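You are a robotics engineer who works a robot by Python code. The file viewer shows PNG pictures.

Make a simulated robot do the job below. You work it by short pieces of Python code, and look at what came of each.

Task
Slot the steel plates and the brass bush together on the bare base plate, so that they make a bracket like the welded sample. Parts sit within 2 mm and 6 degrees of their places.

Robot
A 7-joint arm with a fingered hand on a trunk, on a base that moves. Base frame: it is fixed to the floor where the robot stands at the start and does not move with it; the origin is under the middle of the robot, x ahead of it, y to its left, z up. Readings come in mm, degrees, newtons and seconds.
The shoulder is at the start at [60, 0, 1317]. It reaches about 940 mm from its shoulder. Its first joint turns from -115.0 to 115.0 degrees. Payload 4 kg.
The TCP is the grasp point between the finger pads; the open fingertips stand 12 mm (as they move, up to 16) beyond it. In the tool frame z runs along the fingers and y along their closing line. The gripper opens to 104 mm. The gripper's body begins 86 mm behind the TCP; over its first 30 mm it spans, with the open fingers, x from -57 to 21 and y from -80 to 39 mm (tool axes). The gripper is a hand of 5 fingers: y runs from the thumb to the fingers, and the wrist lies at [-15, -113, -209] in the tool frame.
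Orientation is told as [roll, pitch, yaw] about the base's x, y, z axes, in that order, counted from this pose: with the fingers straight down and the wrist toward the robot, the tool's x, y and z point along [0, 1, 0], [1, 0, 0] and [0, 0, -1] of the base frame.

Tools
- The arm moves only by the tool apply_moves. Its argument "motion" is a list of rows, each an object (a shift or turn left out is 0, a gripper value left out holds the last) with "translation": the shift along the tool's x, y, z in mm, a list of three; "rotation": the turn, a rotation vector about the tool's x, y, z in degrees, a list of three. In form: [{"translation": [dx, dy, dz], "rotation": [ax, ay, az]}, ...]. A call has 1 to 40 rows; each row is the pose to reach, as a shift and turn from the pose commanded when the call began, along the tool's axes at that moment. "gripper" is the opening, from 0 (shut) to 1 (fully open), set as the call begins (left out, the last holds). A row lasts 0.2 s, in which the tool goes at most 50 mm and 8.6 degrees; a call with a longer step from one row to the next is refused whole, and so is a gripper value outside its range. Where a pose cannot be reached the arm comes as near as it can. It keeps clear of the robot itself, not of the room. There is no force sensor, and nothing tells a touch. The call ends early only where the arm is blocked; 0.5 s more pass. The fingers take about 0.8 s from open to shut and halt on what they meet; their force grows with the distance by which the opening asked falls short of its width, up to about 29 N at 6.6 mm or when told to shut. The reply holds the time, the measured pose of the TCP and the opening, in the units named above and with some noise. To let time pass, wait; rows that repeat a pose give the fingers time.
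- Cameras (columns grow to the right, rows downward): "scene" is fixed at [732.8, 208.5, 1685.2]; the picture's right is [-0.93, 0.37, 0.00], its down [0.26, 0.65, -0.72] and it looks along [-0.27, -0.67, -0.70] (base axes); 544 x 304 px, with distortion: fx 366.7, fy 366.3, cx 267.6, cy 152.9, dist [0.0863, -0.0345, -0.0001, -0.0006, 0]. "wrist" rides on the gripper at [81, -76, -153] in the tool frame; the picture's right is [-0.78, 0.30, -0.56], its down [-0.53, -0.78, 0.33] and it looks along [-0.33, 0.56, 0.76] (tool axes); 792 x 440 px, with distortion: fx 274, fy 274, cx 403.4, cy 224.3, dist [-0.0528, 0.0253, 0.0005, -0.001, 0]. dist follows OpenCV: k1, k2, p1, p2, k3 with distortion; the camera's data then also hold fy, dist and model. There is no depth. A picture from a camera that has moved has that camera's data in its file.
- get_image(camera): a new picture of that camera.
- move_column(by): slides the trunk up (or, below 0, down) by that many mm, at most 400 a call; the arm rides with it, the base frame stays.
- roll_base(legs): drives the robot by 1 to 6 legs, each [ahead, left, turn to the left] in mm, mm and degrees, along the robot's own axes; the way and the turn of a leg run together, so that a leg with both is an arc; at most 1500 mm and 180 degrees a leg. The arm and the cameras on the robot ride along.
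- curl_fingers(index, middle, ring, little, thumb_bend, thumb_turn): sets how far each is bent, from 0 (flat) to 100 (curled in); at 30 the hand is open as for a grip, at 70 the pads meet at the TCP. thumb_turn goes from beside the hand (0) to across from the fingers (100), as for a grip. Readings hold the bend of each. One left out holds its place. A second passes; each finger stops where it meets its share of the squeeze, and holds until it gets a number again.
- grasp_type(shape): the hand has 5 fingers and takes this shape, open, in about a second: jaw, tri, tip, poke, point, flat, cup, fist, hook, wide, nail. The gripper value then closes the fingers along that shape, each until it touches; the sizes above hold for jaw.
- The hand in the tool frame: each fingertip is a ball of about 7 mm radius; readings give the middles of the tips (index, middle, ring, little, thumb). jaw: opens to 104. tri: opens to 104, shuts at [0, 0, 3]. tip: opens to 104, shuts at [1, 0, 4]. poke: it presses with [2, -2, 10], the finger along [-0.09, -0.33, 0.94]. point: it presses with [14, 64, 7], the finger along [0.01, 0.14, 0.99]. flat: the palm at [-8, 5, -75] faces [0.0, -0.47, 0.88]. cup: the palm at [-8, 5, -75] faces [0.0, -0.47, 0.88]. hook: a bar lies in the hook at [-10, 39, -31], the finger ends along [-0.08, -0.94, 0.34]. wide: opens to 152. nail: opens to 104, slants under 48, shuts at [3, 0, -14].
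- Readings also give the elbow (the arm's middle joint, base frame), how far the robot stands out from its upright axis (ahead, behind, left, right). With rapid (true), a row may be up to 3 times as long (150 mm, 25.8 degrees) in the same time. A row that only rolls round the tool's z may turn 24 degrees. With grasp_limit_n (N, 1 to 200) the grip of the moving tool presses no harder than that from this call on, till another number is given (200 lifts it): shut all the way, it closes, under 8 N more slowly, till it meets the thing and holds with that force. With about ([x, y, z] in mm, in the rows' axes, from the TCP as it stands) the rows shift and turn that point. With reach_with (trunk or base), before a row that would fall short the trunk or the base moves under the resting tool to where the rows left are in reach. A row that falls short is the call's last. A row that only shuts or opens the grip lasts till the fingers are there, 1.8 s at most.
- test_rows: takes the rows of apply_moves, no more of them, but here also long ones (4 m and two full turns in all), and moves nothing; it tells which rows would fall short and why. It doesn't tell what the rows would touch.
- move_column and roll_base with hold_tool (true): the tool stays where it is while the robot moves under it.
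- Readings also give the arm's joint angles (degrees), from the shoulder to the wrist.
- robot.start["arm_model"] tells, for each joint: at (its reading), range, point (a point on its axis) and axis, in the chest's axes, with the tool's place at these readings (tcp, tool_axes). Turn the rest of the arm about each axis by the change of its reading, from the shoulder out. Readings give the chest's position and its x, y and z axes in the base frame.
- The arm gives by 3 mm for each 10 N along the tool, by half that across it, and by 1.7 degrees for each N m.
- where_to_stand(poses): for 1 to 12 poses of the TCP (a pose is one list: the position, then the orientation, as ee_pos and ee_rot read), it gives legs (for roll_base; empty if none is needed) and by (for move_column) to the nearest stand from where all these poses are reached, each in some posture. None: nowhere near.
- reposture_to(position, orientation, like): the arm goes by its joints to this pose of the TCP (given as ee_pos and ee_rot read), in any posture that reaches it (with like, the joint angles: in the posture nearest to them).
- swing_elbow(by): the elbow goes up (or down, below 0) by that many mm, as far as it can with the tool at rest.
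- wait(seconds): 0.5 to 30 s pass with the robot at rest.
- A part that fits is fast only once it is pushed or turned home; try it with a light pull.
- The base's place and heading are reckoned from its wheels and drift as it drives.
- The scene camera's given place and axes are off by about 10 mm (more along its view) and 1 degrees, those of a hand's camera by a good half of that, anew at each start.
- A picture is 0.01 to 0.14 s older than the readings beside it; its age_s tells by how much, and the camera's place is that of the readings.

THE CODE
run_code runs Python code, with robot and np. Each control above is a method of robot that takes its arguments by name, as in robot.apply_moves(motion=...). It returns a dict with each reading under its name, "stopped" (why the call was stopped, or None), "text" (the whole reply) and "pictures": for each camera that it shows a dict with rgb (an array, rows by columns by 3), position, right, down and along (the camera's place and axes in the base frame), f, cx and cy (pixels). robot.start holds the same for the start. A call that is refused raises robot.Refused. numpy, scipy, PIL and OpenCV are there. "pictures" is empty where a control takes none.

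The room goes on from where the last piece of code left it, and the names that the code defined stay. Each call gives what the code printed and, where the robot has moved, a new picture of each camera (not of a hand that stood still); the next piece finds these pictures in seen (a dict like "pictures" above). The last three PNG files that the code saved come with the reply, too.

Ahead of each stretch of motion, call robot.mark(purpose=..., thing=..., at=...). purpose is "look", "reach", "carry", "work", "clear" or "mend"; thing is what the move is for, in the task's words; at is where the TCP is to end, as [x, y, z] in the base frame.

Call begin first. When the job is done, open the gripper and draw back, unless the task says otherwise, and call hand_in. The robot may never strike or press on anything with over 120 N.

Request:
begin()

```text
The code runs in /workdir/runs/start0.
clock: 0.0
ee_pos: [141.7, -407.1, 1190.5]
ee_rot: [0.1, 0.1, -0.1]
gripper_width: 103.6
shape: jaw
bend: [30.0, 30.0, 30.0, 30.0, 30.0, 97.0]
fingertips: [[6.5, 58.3, 3.8], [-10.9, 58.9, 4.2], [-28.0, 58.9, 0.3], [-43.2, 57.2, -19.3], [0.0, -59.4, 2.0]]
joint angles: [53.8, 38.6, -54.2, 104.0, -112.4, -81.0, 45.2]
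elbow: [190.9, -175.9, 1591.3]
trunk travel left (down, up): [-897.0, 93.0]
robot x, y, heading: [2.3, -0.8, -0.0]
stands out: [276.0, 276.0, 276.0, 477.0]
chest position: [-0.7, -1.6, 1316.9]
chest axes: [[1.0, 0.0, -0.0004], [0.0, 1.0, 0.0008], [0.0004, -0.0008, 1.0]]
at 0 s; pictures: scene, wrist
```

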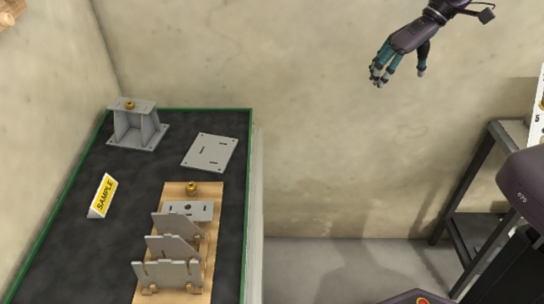

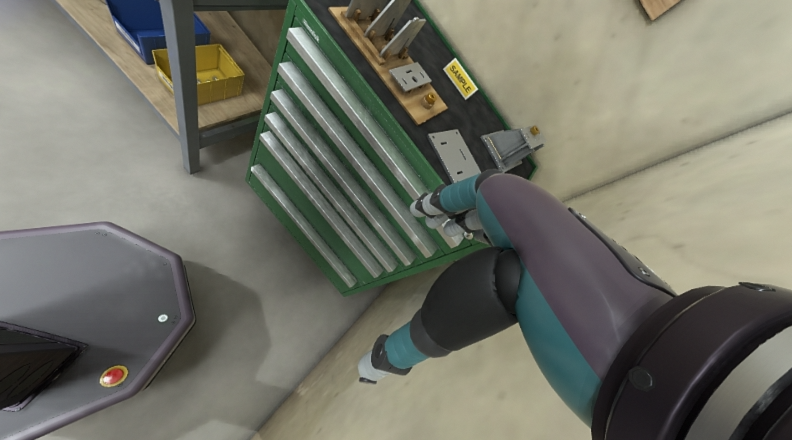

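```python
import cv2, json, os
from PIL import Image
print(os.getcwd())
for k,v in robot.start.items():
    if k not in('pictures','text'): print(k,v)
for c,p in robot.start['pictures'].items():
    print(c,{k:(v if k!='rgb' else v.shape) for k,v in p.items()})
def crop(p,x0,y0,x1,y1,s,name):
    im=p['rgb'] if isinstance(p,dict) else p
    out=cv2.resize(np.ascontiguousarray(im[y0:y1,x0:x1]),None,fx=s,fy=s,interpolation=cv2.INTER_CUBIC)
    Image.fromarray(out).save(name)
S0=robot.start['pictures']['scene'];W0=robot.start['pictures']['wrist']
crop(S0,70,85,270,195,6,'a.png')
crop(S0,100,170,260,304,7,'b.png')
crop(W0,320,0,560,200,5,'c.png')
```

```text
/workdir/runs/start0
stopped None
clock 0.0
ee_pos [141.7, -407.1, 1190.5]
ee_rot [0.1, 0.1, -0.1]
gripper_width 103.6
shape jaw
bend [30.0, 30.0, 30.0, 30.0, 30.0, 97.0]
fingertips [[6.5, 58.3, 3.8], [-10.9, 58.9, 4.2], [-28.0, 58.9, 0.3], [-43.2, 57.2, -19.3], [0.0, -59.4, 2.0]]
joint angles [53.8, 38.6, -54.2, 104.0, -112.4, -81.0, 45.2]
elbow [190.9, -175.9, 1591.3]
trunk travel left (down, up) [-897.0, 93.0]
robot x, y, heading [2.3, -0.8, -0.0]
stands out [276.0, 276.0, 276.0, 477.0]
chest position [-0.7, -1.6, 1316.9]
chest axes [[1.0, 0.0, -0.0004], [0.0, 1.0, 0.0008], [0.0004, -0.0008, 1.0]]
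arm_model {'at': [53.82, 38.61, -54.16, 104.01, -112.36, -81.01, 45.23], 'range': [[-112.0, 112.0], [-18.0, 155.0], [-147.0, 147.0], [2.0, 152.0], [-164.0, 164.0], [-115.0, 115.0], [-172.0, 172.0]], 'point': [[59.5, 1.0, -99.9], [59.5, 1.1, 0.1], [98.1, -51.7, 82.2], [188.3, -175.0, 273.8], [136.6, -253.5, 213.0], [26.7, -420.4, 83.7], [68.8, -420.5, 27.8]], 'axis': [[0.0004, -0.0008, -1.0], [0.8072, 0.5903, -0.0002], [0.3681, -0.5031, 0.7819], [0.8467, -0.166, -0.5054], [-0.4618, -0.7012, -0.5433], [-0.5664, 0.7044, -0.4277], [0.6021, -0.0007, -0.7984]], 'slides': [False, False, False, False, False, False, False], 'tcp': [140.2, -405.6, -125.5], 'tool_axes': [[0.0007, 1.0, -0.0004], [1.0, -0.0007, 0.0003], [0.0003, -0.0004, -1.0]]}
scene {'position': array([ 732.8,  208.5, 1685.2]), 'right': array([-0.9277,  0.3733,  0.    ]), 'down': array([ 0.2598,  0.6456, -0.7181]), 'along': array([-0.2681, -0.6662, -0.696 ]), 'f': 366.7, 'cx': 267.6, 'cy': 152.9, 'fy': 366.3, 'dist': array([ 0.0863, -0.0345, -0.0001, -0.0006,  0.    ]), 'model': 'radial', 'age_s': 0.067, 'rgb': (304, 544, 3)}
wrist {'position': array([  64.9, -326.5, 1345. ]), 'right': array([ 0.2966, -0.7769,  0.5555]), 'down': array([-0.777 , -0.5345, -0.3326]), 'along': array([ 0.5552, -0.3329, -0.7621]), 'f': 274.0, 'cx': 403.4, 'cy': 224.3, 'fy': 274.0, 'dist': array([-0.0528,  0.0253,  0.0005, -0.001 ,  0.    ]), 'model': 'radial', 'age_s': 0.073, 'rgb': (440, 792, 3)}
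at 0 s; pictures: a.png, b.png, c.png
```

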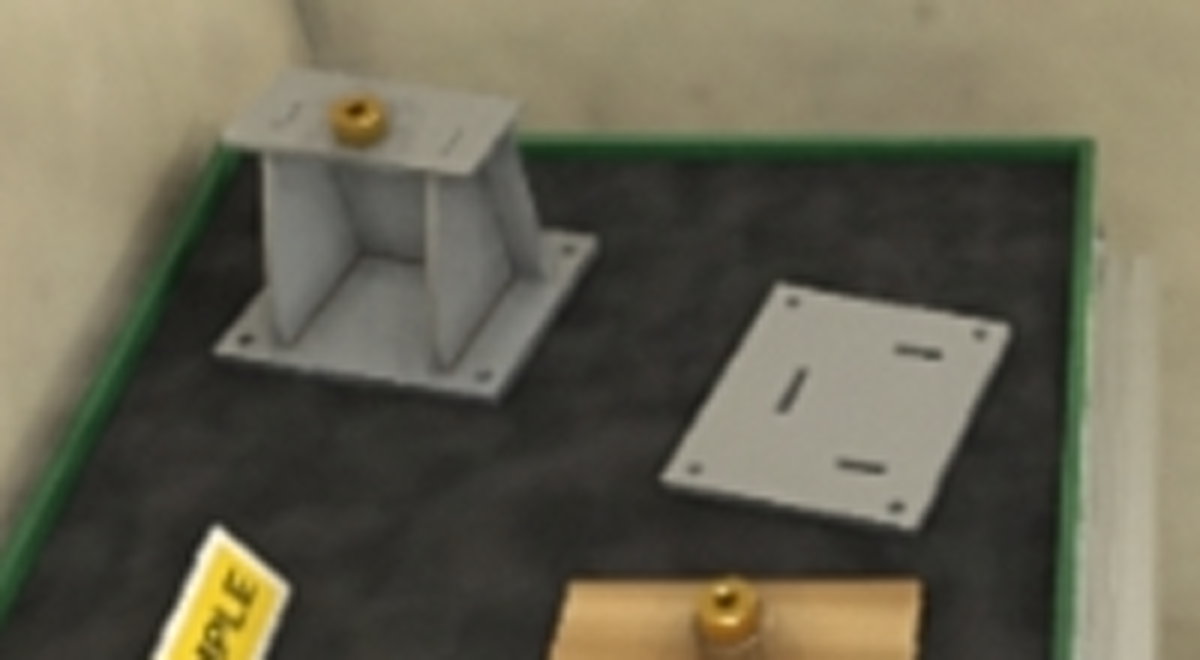

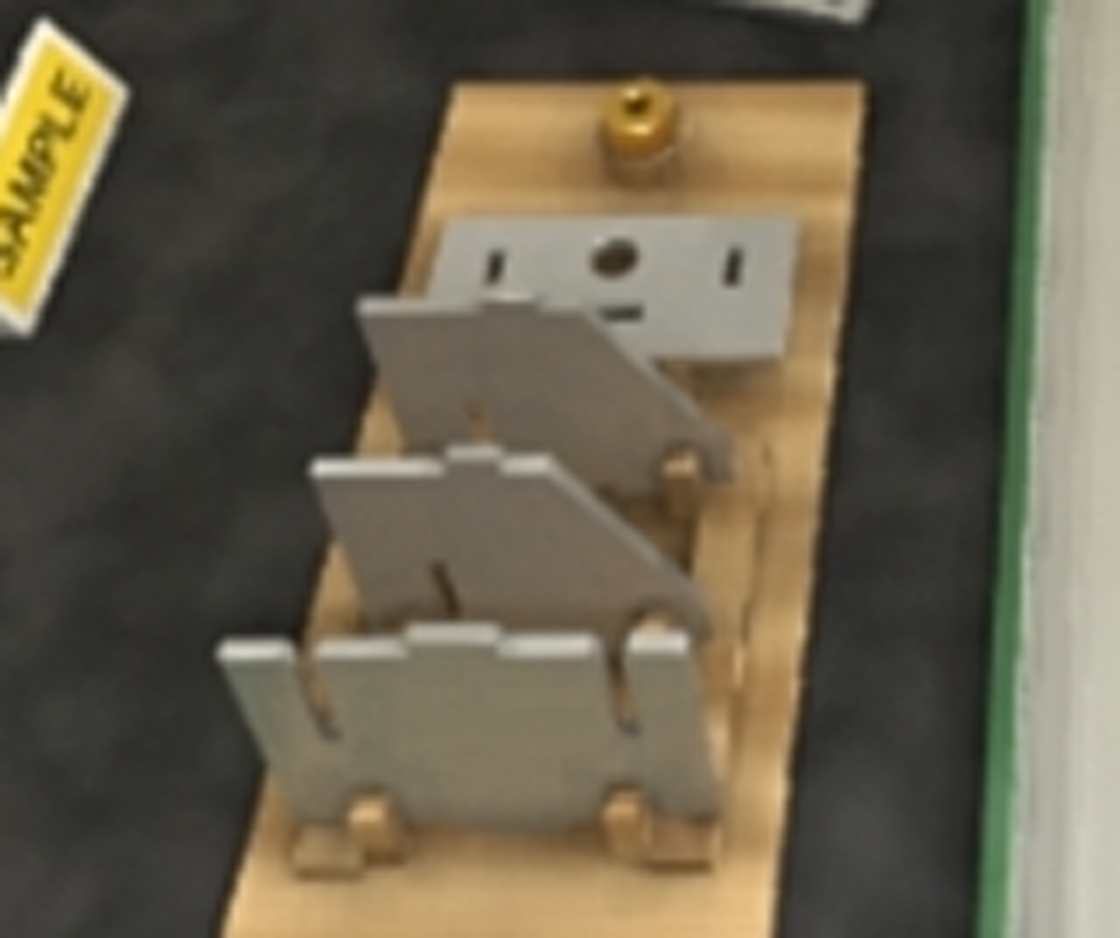

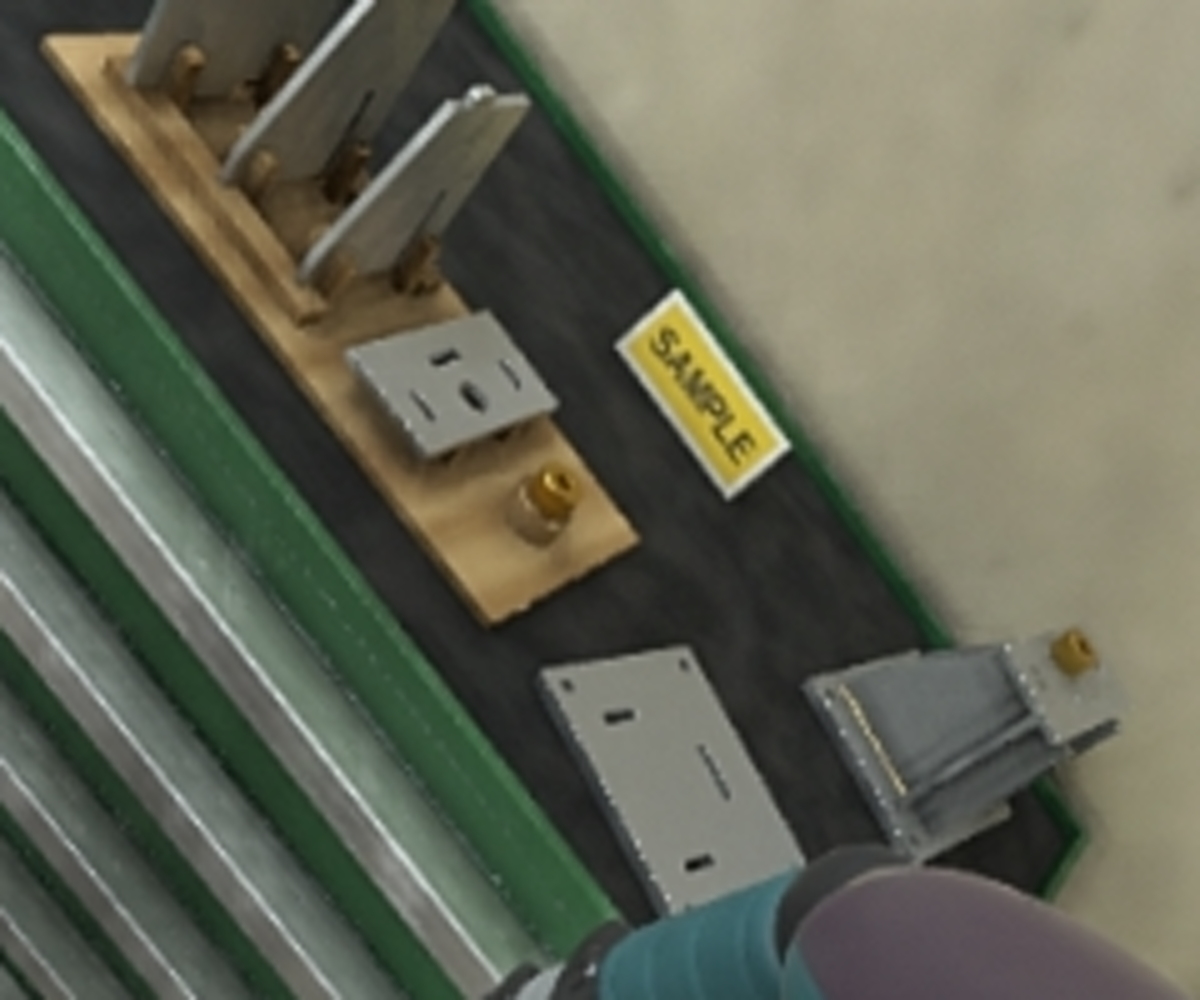

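```python
from scipy.spatial.transform import Rotation as Rot
from scipy.optimize import least_squares
np.set_printoptions(precision=2,suppress=True,linewidth=160)
def Kof(p): return np.array([[p['f'],0,p['cx']],[0,p.get('fy',p['f']),p['cy']],[0,0,1.]])
def Rof(p):
    R=np.array([p['right'],p['down'],p['along']],float).T
    U,_,V=np.linalg.svd(R); return U@V
def ray(p,uv):
    n=cv2.undistortPointsIter(np.array(uv,float).reshape(-1,1,2),Kof(p),np.array(p['dist'],float),None,None,(cv2.TERM_CRITERIA_COUNT|cv2.TERM_CRITERIA_EPS,50,1e-9)).reshape(-1,2)
    d=np.c_[n,np.ones(len(n))]@Rof(p).T
    d/=np.linalg.norm(d,axis=1)[:,None]
    return d if np.ndim(uv)>1 else d[0]
def proj(p,X):
    X=np.array(X,float); Y=(X.reshape(-1,3)-p['position'])@Rof(p)
    x=Y[:,0]/Y[:,2];y=Y[:,1]/Y[:,2];k1,k2,p1,p2,k3=p['dist'];r2=x*x+y*y
    s=1+k1*r2+k2*r2*r2+k3*r2**3
    u=(x*s+2*p1*x*y+p2*(r2+2*x*x))*p['f']+p['cx'];v=(y*s+p1*(r2+2*y*y)+2*p2*x*y)*p.get('fy',p['f'])+p['cy']
    o=np.c_[u,v]
    return o if X.ndim>1 else o[0]
def onz(p,uv,z):
    d=ray(p,uv); t=(z-p['position'][2])/d[...,2]
    return p['position']+d*np.asarray(t)[...,None]
def tri(obs):
    A=np.zeros((3,3));b=np.zeros(3)
    for p,uv in obs:
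        d=ray(p,uv);M=np.eye(3)-np.outer(d,d);A+=M;b+=M@p['position']
    X=np.linalg.solve(A,b)
    return X,[np.round(proj(p,X)-uv,1) for p,uv in obs]
def avg(cam,n=12):
    ps=[robot.get_image(camera=cam) for i in range(n)]
    ps=[q['pictures'][cam] if 'pictures' in q else q for q in ps]
    o=dict(ps[-1]); o['rgb']=np.clip(np.mean([q['rgb'] for q in ps],0)+.5,0,255).astype(np.uint8)
    o['f32']=np.mean([q['rgb'] for q in ps],0).astype(np.float32)
    for k in('position','right','down','along'): o[k]=np.mean([q[k] for q in ps],0)
    o['spread']=np.std([q['position'] for q in ps],0)
    return o
r=robot.get_image(camera='scene'); print(r.keys()); print(r.get('text'))
S0=avg('scene');W0=avg('wrist');print(W0['spread'],W0['position'])
def c2(u,v,x0,y0,s): return [x0+(u+.5)/s-.5,y0+(v+.5)/s-.5]
a=lambda u,v:c2(u,v,70,85,6); b=lambda u,v:c2(u,v,100,170,7); c=lambda u,v:c2(u,v,320,0,5)
pairs={'base near-left(robot side,+y)':(a(918,527),c(541,668)),'base far +y':(a(662,478),c(690,647)),'hole1':(a(896,507),c(567,685)),'hole2':(a(694,469),c(684,663)),
'slotA':(a(862,466),c(619,716)),'slotB':(a(918,352),c(698,863)),'slotW':(a(792,391),c(714,771)),
'bush':(b(638,103),c(560,483)),'sbush':(a(357,108),c(1078,646)),'tophole':(b(616,258),c(473,397)),'board1':(b(865,82),c(490,624)),'board2':(b(455,85),c(638,540)),
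'gus tab':(b(510,297),c(478,93)),'gus corner':(b(360,302),c(526,100)),'top c1':(b(798,217),c(428,456)),'top c2':(b(447,217),c(557,401)),'top c3':(b(783,355),c(347,351))}
for k,(p,q) in pairs.items(): print(k,*tri([(S0,p),(W0,q)]))
crop(S0,70,85,270,195,6,'a.png')
crop(S0,100,170,260,304,7,'b.png')
crop(W0,320,0,560,200,5,'c.png')
```

```text
dict_keys(['stopped', 'text', 'taken', 'pictures'])
taken
[0. 0. 0.] [  64.9 -326.5 1345. ]
base near-left(robot side,+y) [ 595.1  -464.32  962.81] [array([-0.9, -1.5]), array([-2. ,  0.1])]
base far +y [ 693.77 -536.9   962.75] [array([-0.7, -1.4]), array([-1.6,  0.1])]
hole1 [ 600.37 -480.5   961.6 ] [array([-0.8, -1.3]), array([-1.8,  0.1])]
hole2 [ 679.03 -536.63  962.84] [array([-0.6, -1.3]), array([-1.5,  0.1])]
slotA [ 607.48 -511.07  962.28] [array([-0.8, -1.4]), array([-1.9,  0.1])]
slotB [ 560.66 -576.65  961.91] [array([-0.7, -1.4]), array([-1.9,  0.1])]
slotW [ 624.38 -571.3   962.8 ] [array([-0.7, -1.4]), array([-1.7,  0.1])]
bush [ 685.1  -429.57  987.54] [array([-0.5, -0.8]), array([-1. ,  0.1])]
sbush [ 776.37 -707.49 1072.73] [array([-0.2, -0.5]), array([-0.6,  0.1])]
tophole [ 707.87 -374.21  976.44] [array([-0.7, -1.1]), array([-1.4,  0.1])]
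board1 [ 602.19 -435.32  958.82] [array([-0.7, -1.1]), array([-1.5,  0.1])]
board2 [ 743.98 -490.01  959.62] [array([-0.5, -1. ]), array([-1.1,  0.1])]
gus tab [ 742.91 -299.16 1063.92] [array([-0.6, -0.9]), array([-1. ,  0.1])]
gus corner [ 783.98 -316.87 1060.04] [array([-0.5, -0.8]), array([-0.8,  0.1])]
top c1 [ 645.37 -369.7   975.2 ] [array([-0.9, -1.3]), array([-1.7,  0. ])]
top c2 [ 757.58 -412.04  978.11] [array([-0.6, -1. ]), array([-1.1,  0.1])]
top c3 [ 665.96 -314.83  975.27] [array([-0.9, -1.3]), array([-1.6,  0. ])]
at 0 s; pictures: a.png, b.png, c.png
```

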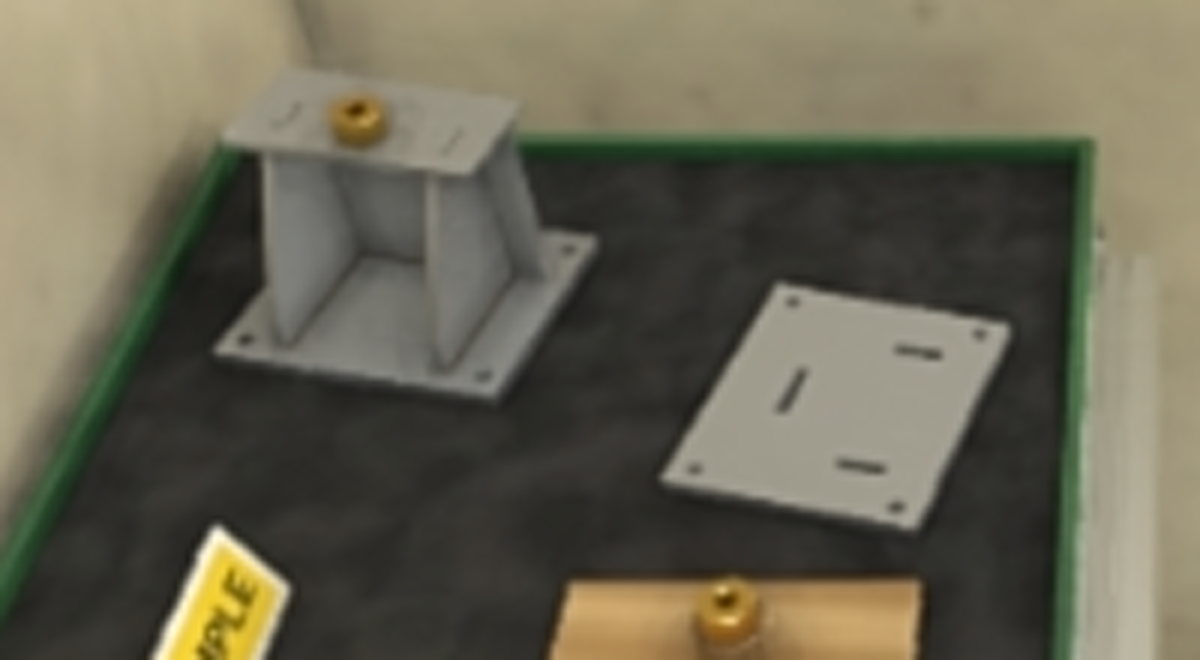

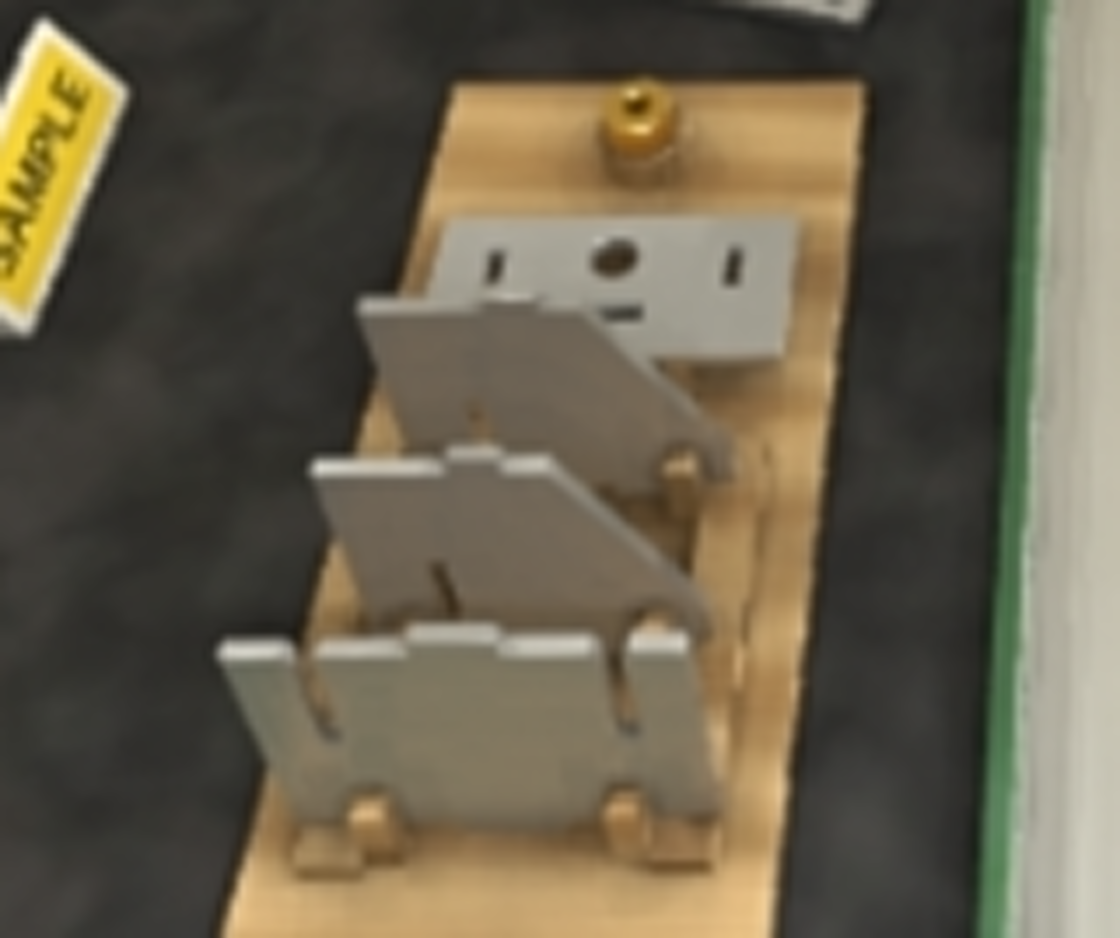

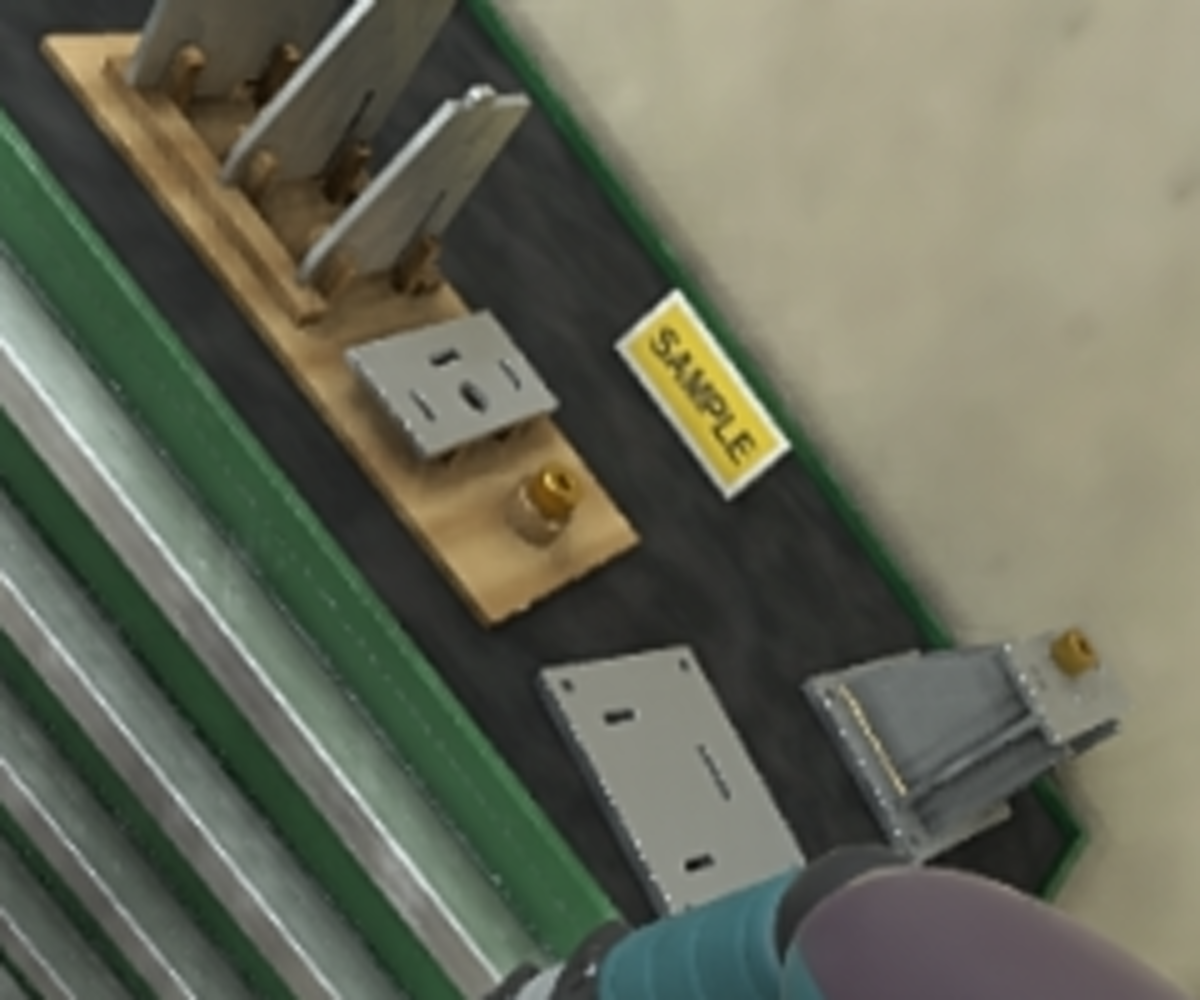

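```python
for k,uv in {'webL':b(222,650),'webR':b(686,637),'webtab':b(453,630),'g2 corner':b(313,465),'g2tab':b(473,453),'g1 corner':b(360,302),'g1tab':b(510,297)}.items():
    print(k,onz(S0,uv,1064 if 'tab' in k else 1060))
for k,uv in {'c1':a(918,527),'c2':a(662,478),'c3':a(779,283),'c4':a(1012,325)}.items(): print(k,onz(S0,uv,962))
for k,uv in {'e1':[252,108],'e2':[108,110],'e3':[243,300],'e4':[3,296]}.items(): print(k,onz(S0,uv,965))
R0=np.array([[0,1,0],[1,0,0],[0,0,-1.]]).T
def Rt(rpy): return Rot.from_euler('xyz',rpy,degrees=True).as_matrix()@R0
def rpy_of(R): return Rot.from_matrix(R@R0.T).as_euler('xyz',degrees=True)
poses=[[770,-175,1040,0,0,69],[770,-175,1150,0,0,69],[745,-300,1040,0,0,69],[624,-571,1040,0,0,-36],[624,-571,1120,0,0,-36],[635,-530,1040,0,0,54],[590,-600,1040,0,0,54],[590,-600,1150,0,0,54],[710,-365,970,0,0,69],[685,-430,980,0,0,69]]
print(robot.where_to_stand(poses=poses)['text'])
cur_p=np.array(robot.start['ee_pos']);cur_R=Rt(robot.start['ee_rot'])
def rows_to(lst,p0,Rc):
    return [{'translation':(Rc.T@(np.array(p)-p0)).tolist(),'rotation':np.degrees(Rot.from_matrix(Rc.T@R).as_rotvec()).tolist()} for p,R in lst]
seq=[[770,-175,1150,0,0,69],[770,-175,1040,0,0,69],[770,-175,1150,0,0,69],[624,-571,1150,0,0,-36],[624,-571,1040,0,0,-36],[624,-571,1150,0,0,-36],[745,-300,1150,0,0,69],[745,-300,1040,0,0,69],[745,-300,1150,0,0,69],[590,-600,1150,0,0,54],[590,-600,1040,0,0,54],[590,-600,1150,0,0,54],[710,-365,1100,0,0,69],[710,-365,970,0,0,69]]
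print(robot.test_rows(motion=rows_to([(s[:3],Rt(s[3:])) for s in seq],cur_p,cur_R)))
```

```text
webL [ 834.14 -213.92 1060.  ]
webR [ 720.96 -170.68 1060.  ]
webtab [ 777.19 -193.8  1064.  ]
g2 corner [ 804.23 -262.54 1060.  ]
g2tab [ 762.3  -246.47 1064.  ]
g1 corner [ 783.41 -314.52 1060.  ]
g1tab [ 742.25 -296.28 1064.  ]
c1 [ 594.32 -458.99  962.  ]
c2 [ 693.11 -531.81  962.  ]
c3 [ 610.01 -644.92  962.  ]
c4 [ 512.11 -571.77  962.  ]
e1 [ 424.28 -692.92  965.  ]
e2 [ 849.33 -849.06  965.  ]
e3 [ 656.61 -110.92  965.  ]
e4 [1084.98 -300.61  965.  ]
legs: [[225.0, -225.0, 0.0]]
by: 0.0
{'stopped': None, 'text': 'would fall short: row 1, 2, 3, 4, 7, 8, 9, 10, 11, 12, 13, 14 (row 1: joint 4 at its end (1 is at the shoulder); short by 43.0 mm and 4.0 degrees; no clear posture reaches the last pose from here; it does with the base 200.0 mm ahead and 0.0 to the left; with reach_with the robot looks for a place from which the rows are in reach)\nfingertips at the last pose, as now bent (base frame): [[724.0, -308.0, 969.0], [741.0, -313.0, 968.0], [757.0, -319.0, 972.0], [770.0, -326.0, 991.0], [688.0, -419.0, 970.0]]', 'would fall short': 'row 1, 2, 3, 4, 7, 8, 9, 10, 11, 12, 13, 14 (row 1: joint 4 at its end (1 is at the shoulder); short by 43.0 mm and 4.0 degrees; no clear posture reaches the last pose from here; it does with the base 200.0 mm ahead and 0.0 to the left; with reach_with the robot looks for a place from which the rows are in reach)', 'fingertips at the last pose, as now bent (base frame)': [[724.0, -308.0, 969.0], [741.0, -313.0, 968.0], [757.0, -319.0, 972.0], [770.0, -326.0, 991.0], [688.0, -419.0, 970.0]], 'pictures': {}}
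at 0 s; pictures: scene, wrist
```

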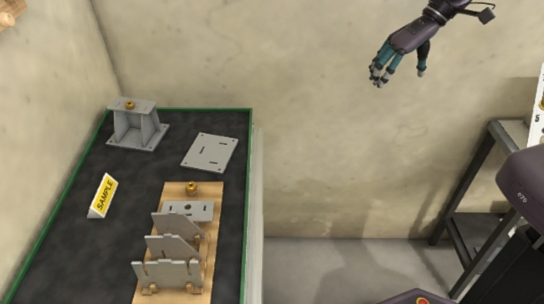

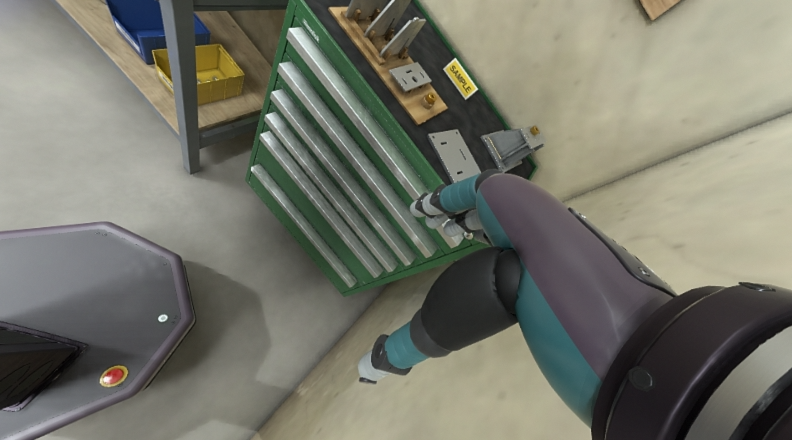

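```python
nrm=np.array([np.cos(np.radians(-21.8)),np.sin(np.radians(-21.8)),0]);lat=np.array([-nrm[1],nrm[0],0])
NL=lambda X:np.array([X@nrm,X@lat,X[2]])
for uv in ([270,238],[400,239],[425,240],[432,243]): print('wall',NL(onz(S0,uv,0)))
for uv in ([255,435],[345,298],[248,180],[190,172]): print('floor w',NL(onz(W0,uv,0)))
print('shelf',tri([(S0,[25,20]),(W0,[652,20])]))
print('handle',tri([(S0,[262,128]),(W0,[455,245])]))
crop(S0,0,0,544,304,2.5,'a.png'); crop(W0,0,0,792,440,2,'b.png')
AM=robot.start['arm_model']; q0=np.array(AM['at']);PT=np.array(AM['point']);AX=np.array(AM['axis']);AX/=np.linalg.norm(AX,axis=1)[:,None];RG=np.array(AM['range'])
def fk(q):
    R=np.eye(3);t=np.zeros(3);pts=[]
    for i in range(7):
        pts.append(R@PT[i]+t)
        Ri=Rot.from_rotvec(AX[i]*np.radians(q[i]-q0[i])).as_matrix()
        t=R@(PT[i]-Ri@PT[i])+t;R=R@Ri
    return R@np.array(AM['tcp'])+t,R@np.array(AM['tool_axes']).T,np.array(pts)
def ik(p,R,qi,base=(0,0,0),cz=1317):
    Rb=Rot.from_euler('z',base[2],degrees=True).as_matrix();pb=np.array([base[0],base[1],cz])
    p=Rb.T@(np.array(p)-pb);R=Rb.T@R;q=np.array(qi,float)
    for it in range(60):
        t,Rr,_=fk(q);e=np.r_[p-t,200*Rot.from_matrix(R@Rr.T).as_rotvec()]
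        if np.linalg.norm(e)<.1:break
        J=np.zeros((6,7))
        for i in range(7):
            dq=q.copy();dq[i]+=.1;t2,R2,_=fk(dq);J[:,i]=np.r_[t2-t,200*Rot.from_matrix(R2@Rr.T).as_rotvec()]/.1
        d=J.T@np.linalg.solve(J@J.T+.05*np.eye(6),e);d*=min(1,8/abs(d).max());q=np.clip(q+d,RG[:,0],RG[:,1])
    return q,np.linalg.norm(e),fk(q)[2]@Rb.T+pb
for base in ([170,-200,0],[200,-130,0]):
    print(base,NL(np.array([base[0],base[1],0])));q=q0
    for s in [[520,-480,1190,0,0,10]]+seq:
        q,e,pts=ik(s[:3],Rt(s[3:]),q,base);print(s,q.round(0),round(e,1),NL(pts[3]).round(0))
```

```text
wall [ 587.87 -623.38    0.  ]
wall [ -95.32 -620.74    0.  ]
wall [-222.5  -616.28    0.  ]
wall [-252.48 -598.86    0.  ]
floor w [  94.76 -665.34    0.  ]
floor w [ 703.82 -534.21    0.  ]
floor w [706.3  215.39   0.  ]
floor w [526.84 355.15   0.  ]
shelf (array([ 917.73, -707.3 , 1339.21]), [array([-1.3, -6.9]), array([-8.5,  3. ])])
handle (array([ 409.43, -648.74,  915.55]), [array([-0.6, -1.1]), array([-1.8, -0. ])])
[170, -200, 0] [ 232.12 -122.56    0.  ]
[520, -480, 1190, 0, 0, 10] [  19.   27.  -50.  116. -109.  -61.   60.] 0.0 [ 448.  -91. 1628.]
[770, -175, 1150, 0, 0, 69] [  -8.   47.  -27.   83. -115.  -65.   65.] 0.0 [ 508.   26. 1557.]
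[770, -175, 1040, 0, 0, 69] [  -5.   58.  -22.   83. -108.  -58.   55.] 0.0 [ 554.   34. 1500.]
[770, -175, 1150, 0, 0, 69] [  -8.   47.  -26.   83. -115.  -65.   65.] 0.0 [ 508.   26. 1557.]
[624, -571, 1150, 0, 0, -36] [ 12.  43. -47. 103. -92. -32. 101.] 0.1 [ 520.  -59. 1575.]
[624, -571, 1040, 0, 0, -36] [ 17.  56. -39. 103. -65. -31.  77.] 0.0 [ 577.  -77. 1512.]
[624, -571, 1150, 0, 0, -36] [ 14.  41. -44. 103. -94. -30. 102.] 0.0 [ 515.  -69. 1581.]
[745, -300, 1150, 0, 0, 69] [   8.   48.  -25.   80. -121.  -73.   57.] 0.0 [ 538.  -36. 1552.]
[745, -300, 1040, 0, 0, 69] [  10.   60.  -21.   80. -115.  -65.   48.] 0.0 [ 582.  -38. 1495.]
[745, -300, 1150, 0, 0, 69] [   8.   48.  -25.   80. -121.  -73.   57.] 0.0 [ 538.  -36. 1552.]
[590, -600, 1150, 0, 0, 54] [  42.   57.  -32.   65. -122.  -90.   45.] 0.0 [ 564. -200. 1506.]
[590, -600, 1040, 0, 0, 54] [  43.   68.  -30.   65. -118.  -82.   39.] 0.0 [ 589. -218. 1448.]
[590, -600, 1150, 0, 0, 54] [  42.   57.  -32.   65. -122.  -90.   45.] 0.0 [ 564. -200. 1506.]
[710, -365, 1100, 0, 0, 69] [  15.   53.  -25.   81. -120.  -74.   47.] 0.0 [ 565.  -67. 1527.]
[710, -365, 970, 0, 0, 69] [  18.   69.  -21.   77. -114.  -65.   38.] 0.0 [ 612.  -79. 1445.]
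[200, -130, 0] [233.97 -46.43   0.  ]
[520, -480, 1190, 0, 0, 10] [  31.   35.  -49.  106. -109.  -70.   57.] 0.1 [ 487.  -54. 1604.]
[770, -175, 1150, 0, 0, 69] [  -1.   45.  -28.   86. -117.  -70.   58.] 0.0 [ 519.   73. 1563.]
[770, -175, 1040, 0, 0, 69] [   2.   58.  -24.   86. -110.  -62.   48.] 0.0 [ 567.   76. 1505.]
[770, -175, 1150, 0, 0, 69] [  -1.   45.  -28.   86. -117.  -70.   58.] 0.0 [ 519.   73. 1563.]
[624, -571, 1150, 0, 0, -36] [ 22.  48. -48.  95. -93. -40.  99.] 0.0 [ 548.  -24. 1553.]
[624, -571, 1040, 0, 0, -36] [ 28.  59. -39.  95. -73. -36.  80.] 0.0 [ 588.  -54. 1496.]
[624, -571, 1150, 0, 0, -36] [ 23.  47. -46.  95. -94. -38.  99.] 0.0 [ 543.  -30. 1557.]
[745, -300, 1150, 0, 0, 69] [  14.   49.  -28.   79. -121.  -79.   51.] 0.0 [ 552.   13. 1545.]
[745, -300, 1040, 0, 0, 69] [  16.   61.  -25.   78. -116.  -71.   43.] 0.0 [ 593.    6. 1487.]
[745, -300, 1150, 0, 0, 69] [  14.   49.  -28.   79. -121.  -79.   51.] 0.0 [ 552.   13. 1545.]
[590, -600, 1150, 0, 0, 54] [  51.   65.  -34.   49. -121.  -98.   47.] 0.0 [ 567. -177. 1464.]
[590, -600, 1040, 0, 0, 54] [  52.   75.  -32.   48. -119.  -90.   42.] 0.0 [ 582. -192. 1406.]
[590, -600, 1150, 0, 0, 54] [  51.   65.  -34.   49. -121.  -98.   47.] 0.0 [ 567. -177. 1464.]
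[710, -365, 1100, 0, 0, 69] [  22.   56.  -29.   77. -121.  -80.   42.] 0.0 [ 579.  -23. 1512.]
[710, -365, 970, 0, 0, 69] [  25.   71.  -25.   72. -116.  -72.   35.] 0.0 [ 619.  -39. 1431.]
at 0 s; pictures: a.png, b.png
```

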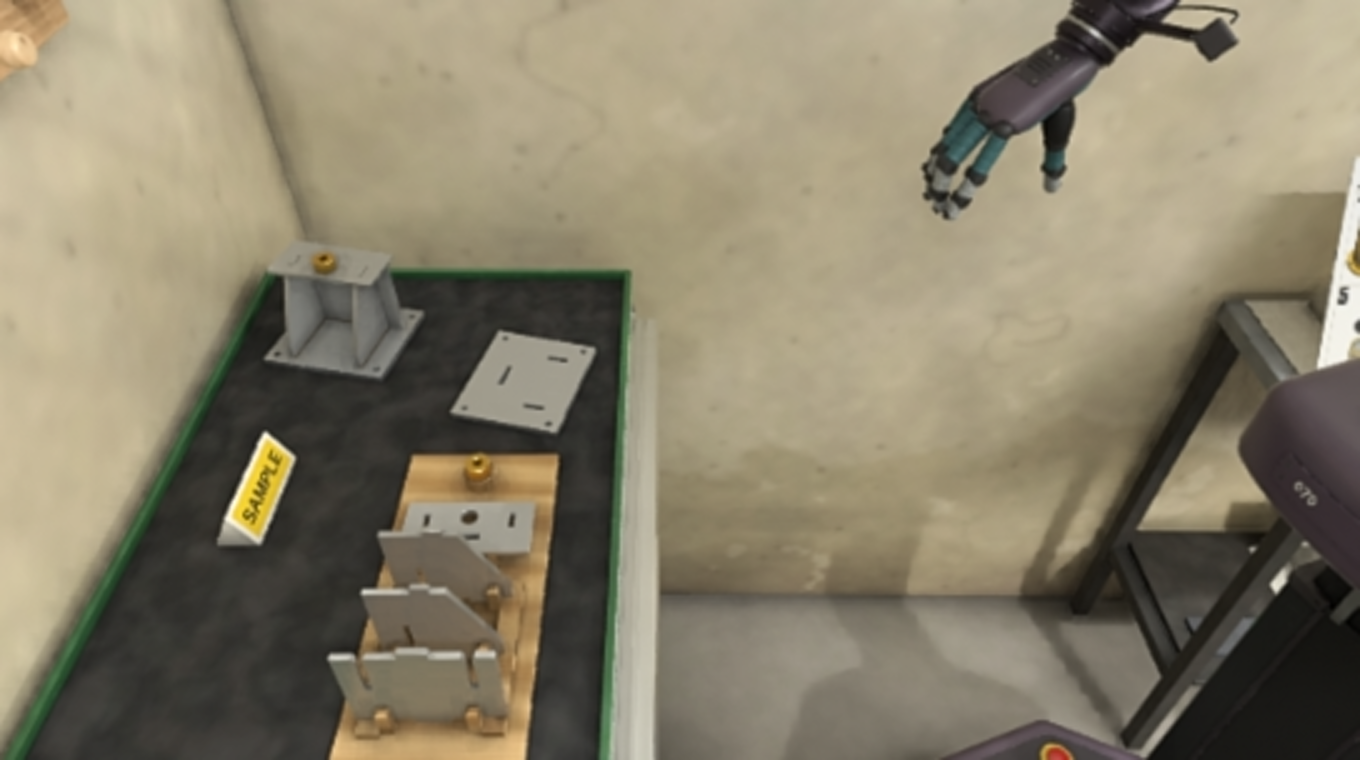

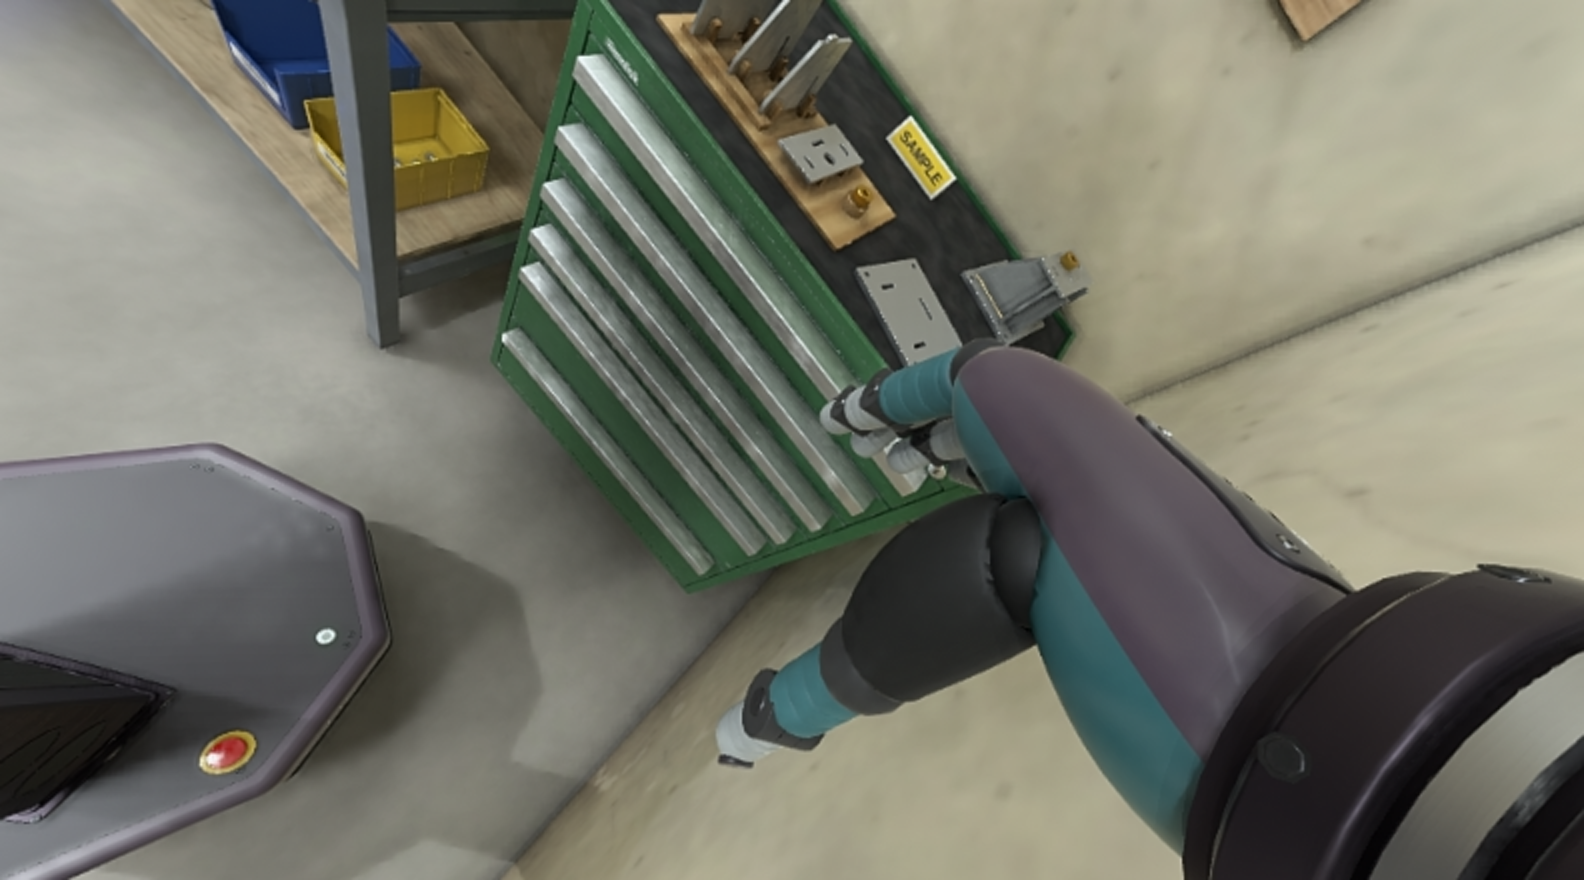

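```python
robot.mark(purpose='reach',thing='steel plate with two slits (web)',at=[777,-194,1040])
r=robot.roll_base(legs=[[180,-200,0]]);print(r['text'])
LAST=r
VIEWS={'S0':S0,'W0':W0}
def snap(name,r=None,n=8):
    r=r or LAST
    w=avg('wrist',n);s=avg('scene',n)
    for o in(w,s): o['read']={k:r[k] for k in r if k not in('pictures','text')}
    VIEWS['W'+name]=w;VIEWS['S'+name]=s
    return w,s
w,s=snap('1')
Rr=Rt(r['ee_rot']);print(Rr.T@(w['position']-r['ee_pos']),Rr.T@Rof(w))
Rr=Rt(robot.start['ee_rot']);print(Rr.T@(W0['position']-robot.start['ee_pos']),Rr.T@Rof(W0))
crop(w,0,0,792,440,2,'a.png')
```

```text
clock: 2.3
ee_pos: [321.7, -610.2, 1190.6]
ee_rot: [0.2, 0.2, -0.2]
gripper_width: 103.6
shape: jaw
bend: [30.0, 30.0, 30.0, 30.0, 30.0, 97.0]
fingertips: [[6.5, 58.3, 3.8], [-10.9, 58.9, 4.2], [-28.0, 58.9, 0.3], [-43.2, 57.2, -19.3], [0.0, -59.4, 2.0]]
joint angles: [53.8, 38.6, -54.2, 103.9, -112.4, -81.1, 45.4]
elbow: [371.2, -376.8, 1591.7]
trunk travel left (down, up): [-897.0, 93.0]
robot x, y, heading: [182.0, -201.9, -0.2]
stands out: [276.0, 276.0, 276.0, 478.0]
chest position: [182.9, -204.5, 1317.9]
chest axes: [[1.0, -0.0017, -0.0006], [0.0017, 1.0, 0.0011], [0.0006, -0.0011, 1.0]]
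[  81.67  -76.82 -154.55] [[-0.78 -0.54 -0.33]
 [ 0.3  -0.78  0.56]
 [-0.56  0.33  0.76]]
[  80.74  -77.21 -154.22] [[-0.78 -0.54 -0.33]
 [ 0.3  -0.78  0.56]
 [-0.56  0.33  0.76]]
at 2 s; pictures: scene, wrist, a.png
```

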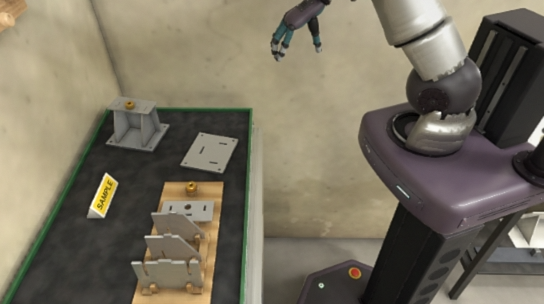

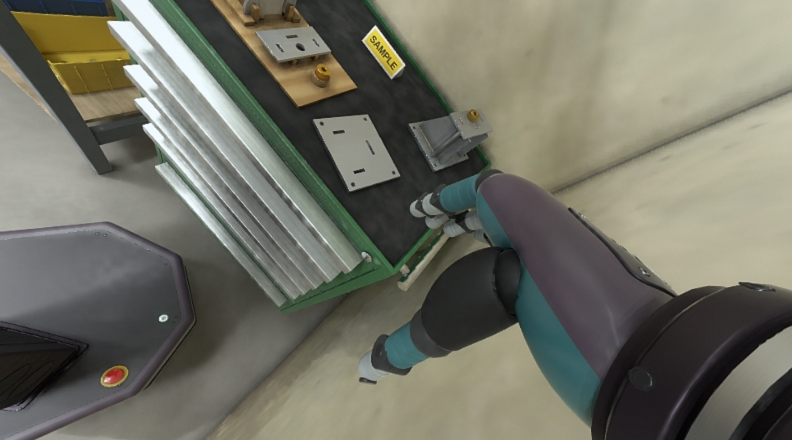

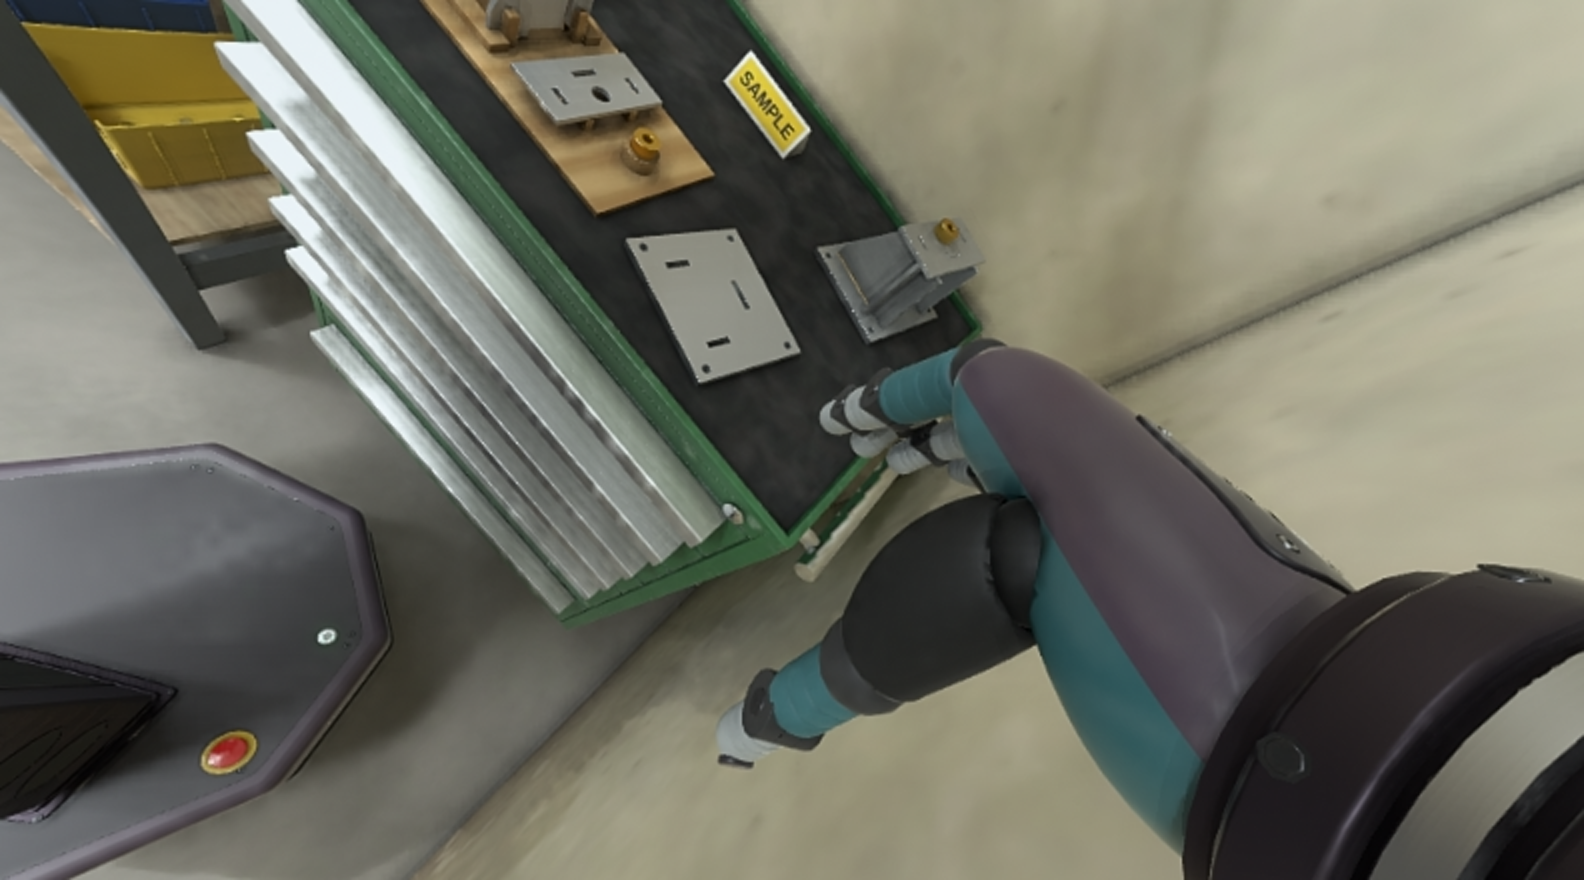

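```python
from scipy.spatial.transform import Slerp
from scipy.interpolate import CubicSpline, PchipInterpolator
np.set_printoptions(precision=3,suppress=True,linewidth=160)
print(VIEWS['W1']['position'],Rof(VIEWS['W1']));print(W0['position'],Rof(W0))
CT=np.array([81.2,-77.,-154.4]); CR=Rt(r['ee_rot']).T@Rof(VIEWS['W1'])
CMD={'p':np.array([322.3,-609.5,1190.5]),'R':Rt([0.1,0.1,-0.2])}
LOG=[]
def fake(p,R):
    o=dict(W0);o['position']=np.array(p)+R@CT;M=R@CR;o['right'],o['down'],o['along']=M.T;return o
def path(wps,step=35,rstep=6,ease=True):
    """wps: list of (p,R) after the commanded pose; smooth curve through them"""
    P=np.array([CMD['p']]+[w[0] for w in wps],float);Rs=[CMD['R']]+[w[1] for w in wps]
    V=np.array([np.degrees(Rot.from_matrix(CMD['R'].T@R).as_rotvec()) for R in Rs])
    d=np.maximum(np.linalg.norm(np.diff(P,axis=0),axis=1)/step,np.linalg.norm(np.diff(V,axis=0),axis=1)/rstep)+1e-6
    t=np.r_[0,np.cumsum(d)];f=PchipInterpolator(t,np.c_[P,V]) if len(t)>2 else (lambda s:np.c_[P,V][0]+np.outer(s/t[-1],np.diff(np.c_[P,V],axis=0)[0]))
    n=max(1,int(np.ceil(t[-1])))
    while True:
        if ease and n>2:
            wv=np.ones(n+1);wv[0]=.55;wv[-1]=.35;wv[-2]=.75;s=np.cumsum(wv)/wv.sum()*t[-1]
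        else: s=np.arange(1,n+1)/n*t[-1]
        X=f(s);D=np.diff(np.r_[[np.r_[P[0],V[0]]],X],axis=0)
        if np.linalg.norm(D[:,:3],axis=1).max()<49 and np.linalg.norm(D[:,3:],axis=1).max()<8.4:break
        n+=1
    return [(x[:3],CMD['R']@Rot.from_rotvec(np.radians(x[3:])).as_matrix()) for x in X]
def run(lst,show=True,**kw):
    global LAST
    rows=rows_to(lst,CMD['p'],CMD['R'])
    r=robot.apply_moves(motion=rows,**kw);LAST=r
    CMD['p']=np.array(lst[-1][0],float);CMD['R']=lst[-1][1]
    LOG.append((CMD['p'].copy(),CMD['R'].copy(),{k:r[k] for k in r if k not in('pictures','text')}))
    if show:
        print(len(rows),'rows; stopped',r['stopped'],'| cmd',CMD['p'].round(1),rpy_of(CMD['R']).round(1),'| meas',r['ee_pos'],r['ee_rot'],'| w',r['gripper_width'],r['bend'])
        if r['stopped'] or 'short' in r['text']: print(r['text'])
    return r
def go(wps,step=35,rstep=6,**kw): return run(path(wps,step,rstep),**kw)
basec=np.array([[594,-461,962],[693,-534,962],[610,-647,962],[512,-574,962.]])
topc=np.array([[645,-370,976],[757,-412,976],[778,-357,976],[666,-315,976.]])
webc=np.array([[834,-214,1060],[721,-171,1060],[721,-171,970],[834,-214,970.]])
g1c=np.array([[783,-315,1060],[728,-294,1060],[682,-277,970],[783,-315,970.]])
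ims=[]
for pose in ([490,-600,1090,0,0,10],[530,-560,1090,0,0,20],[640,-470,1100,0,0,45],[700,-370,1130,0,0,60]):
    f=fake(pose[:3],Rt(pose[3:]));im=VIEWS['W1']['rgb'].copy()
    for q in(basec,topc,webc,g1c): cv2.polylines(im,[proj(f,q).astype(np.int32)],True,(255,0,0),2)
    ims.append(im)
Image.fromarray(np.vstack([np.hstack(ims[:2]),np.hstack(ims[2:])])).save('a.png')
```

```text
[ 245.7 -528.8 1345.7] [[ 0.294 -0.779  0.553]
 [-0.779 -0.531 -0.334]
 [ 0.554 -0.332 -0.763]]
[  64.9 -326.5 1345. ] [[ 0.297 -0.777  0.555]
 [-0.777 -0.534 -0.333]
 [ 0.555 -0.333 -0.762]]
at 2 s; pictures: a.png
```

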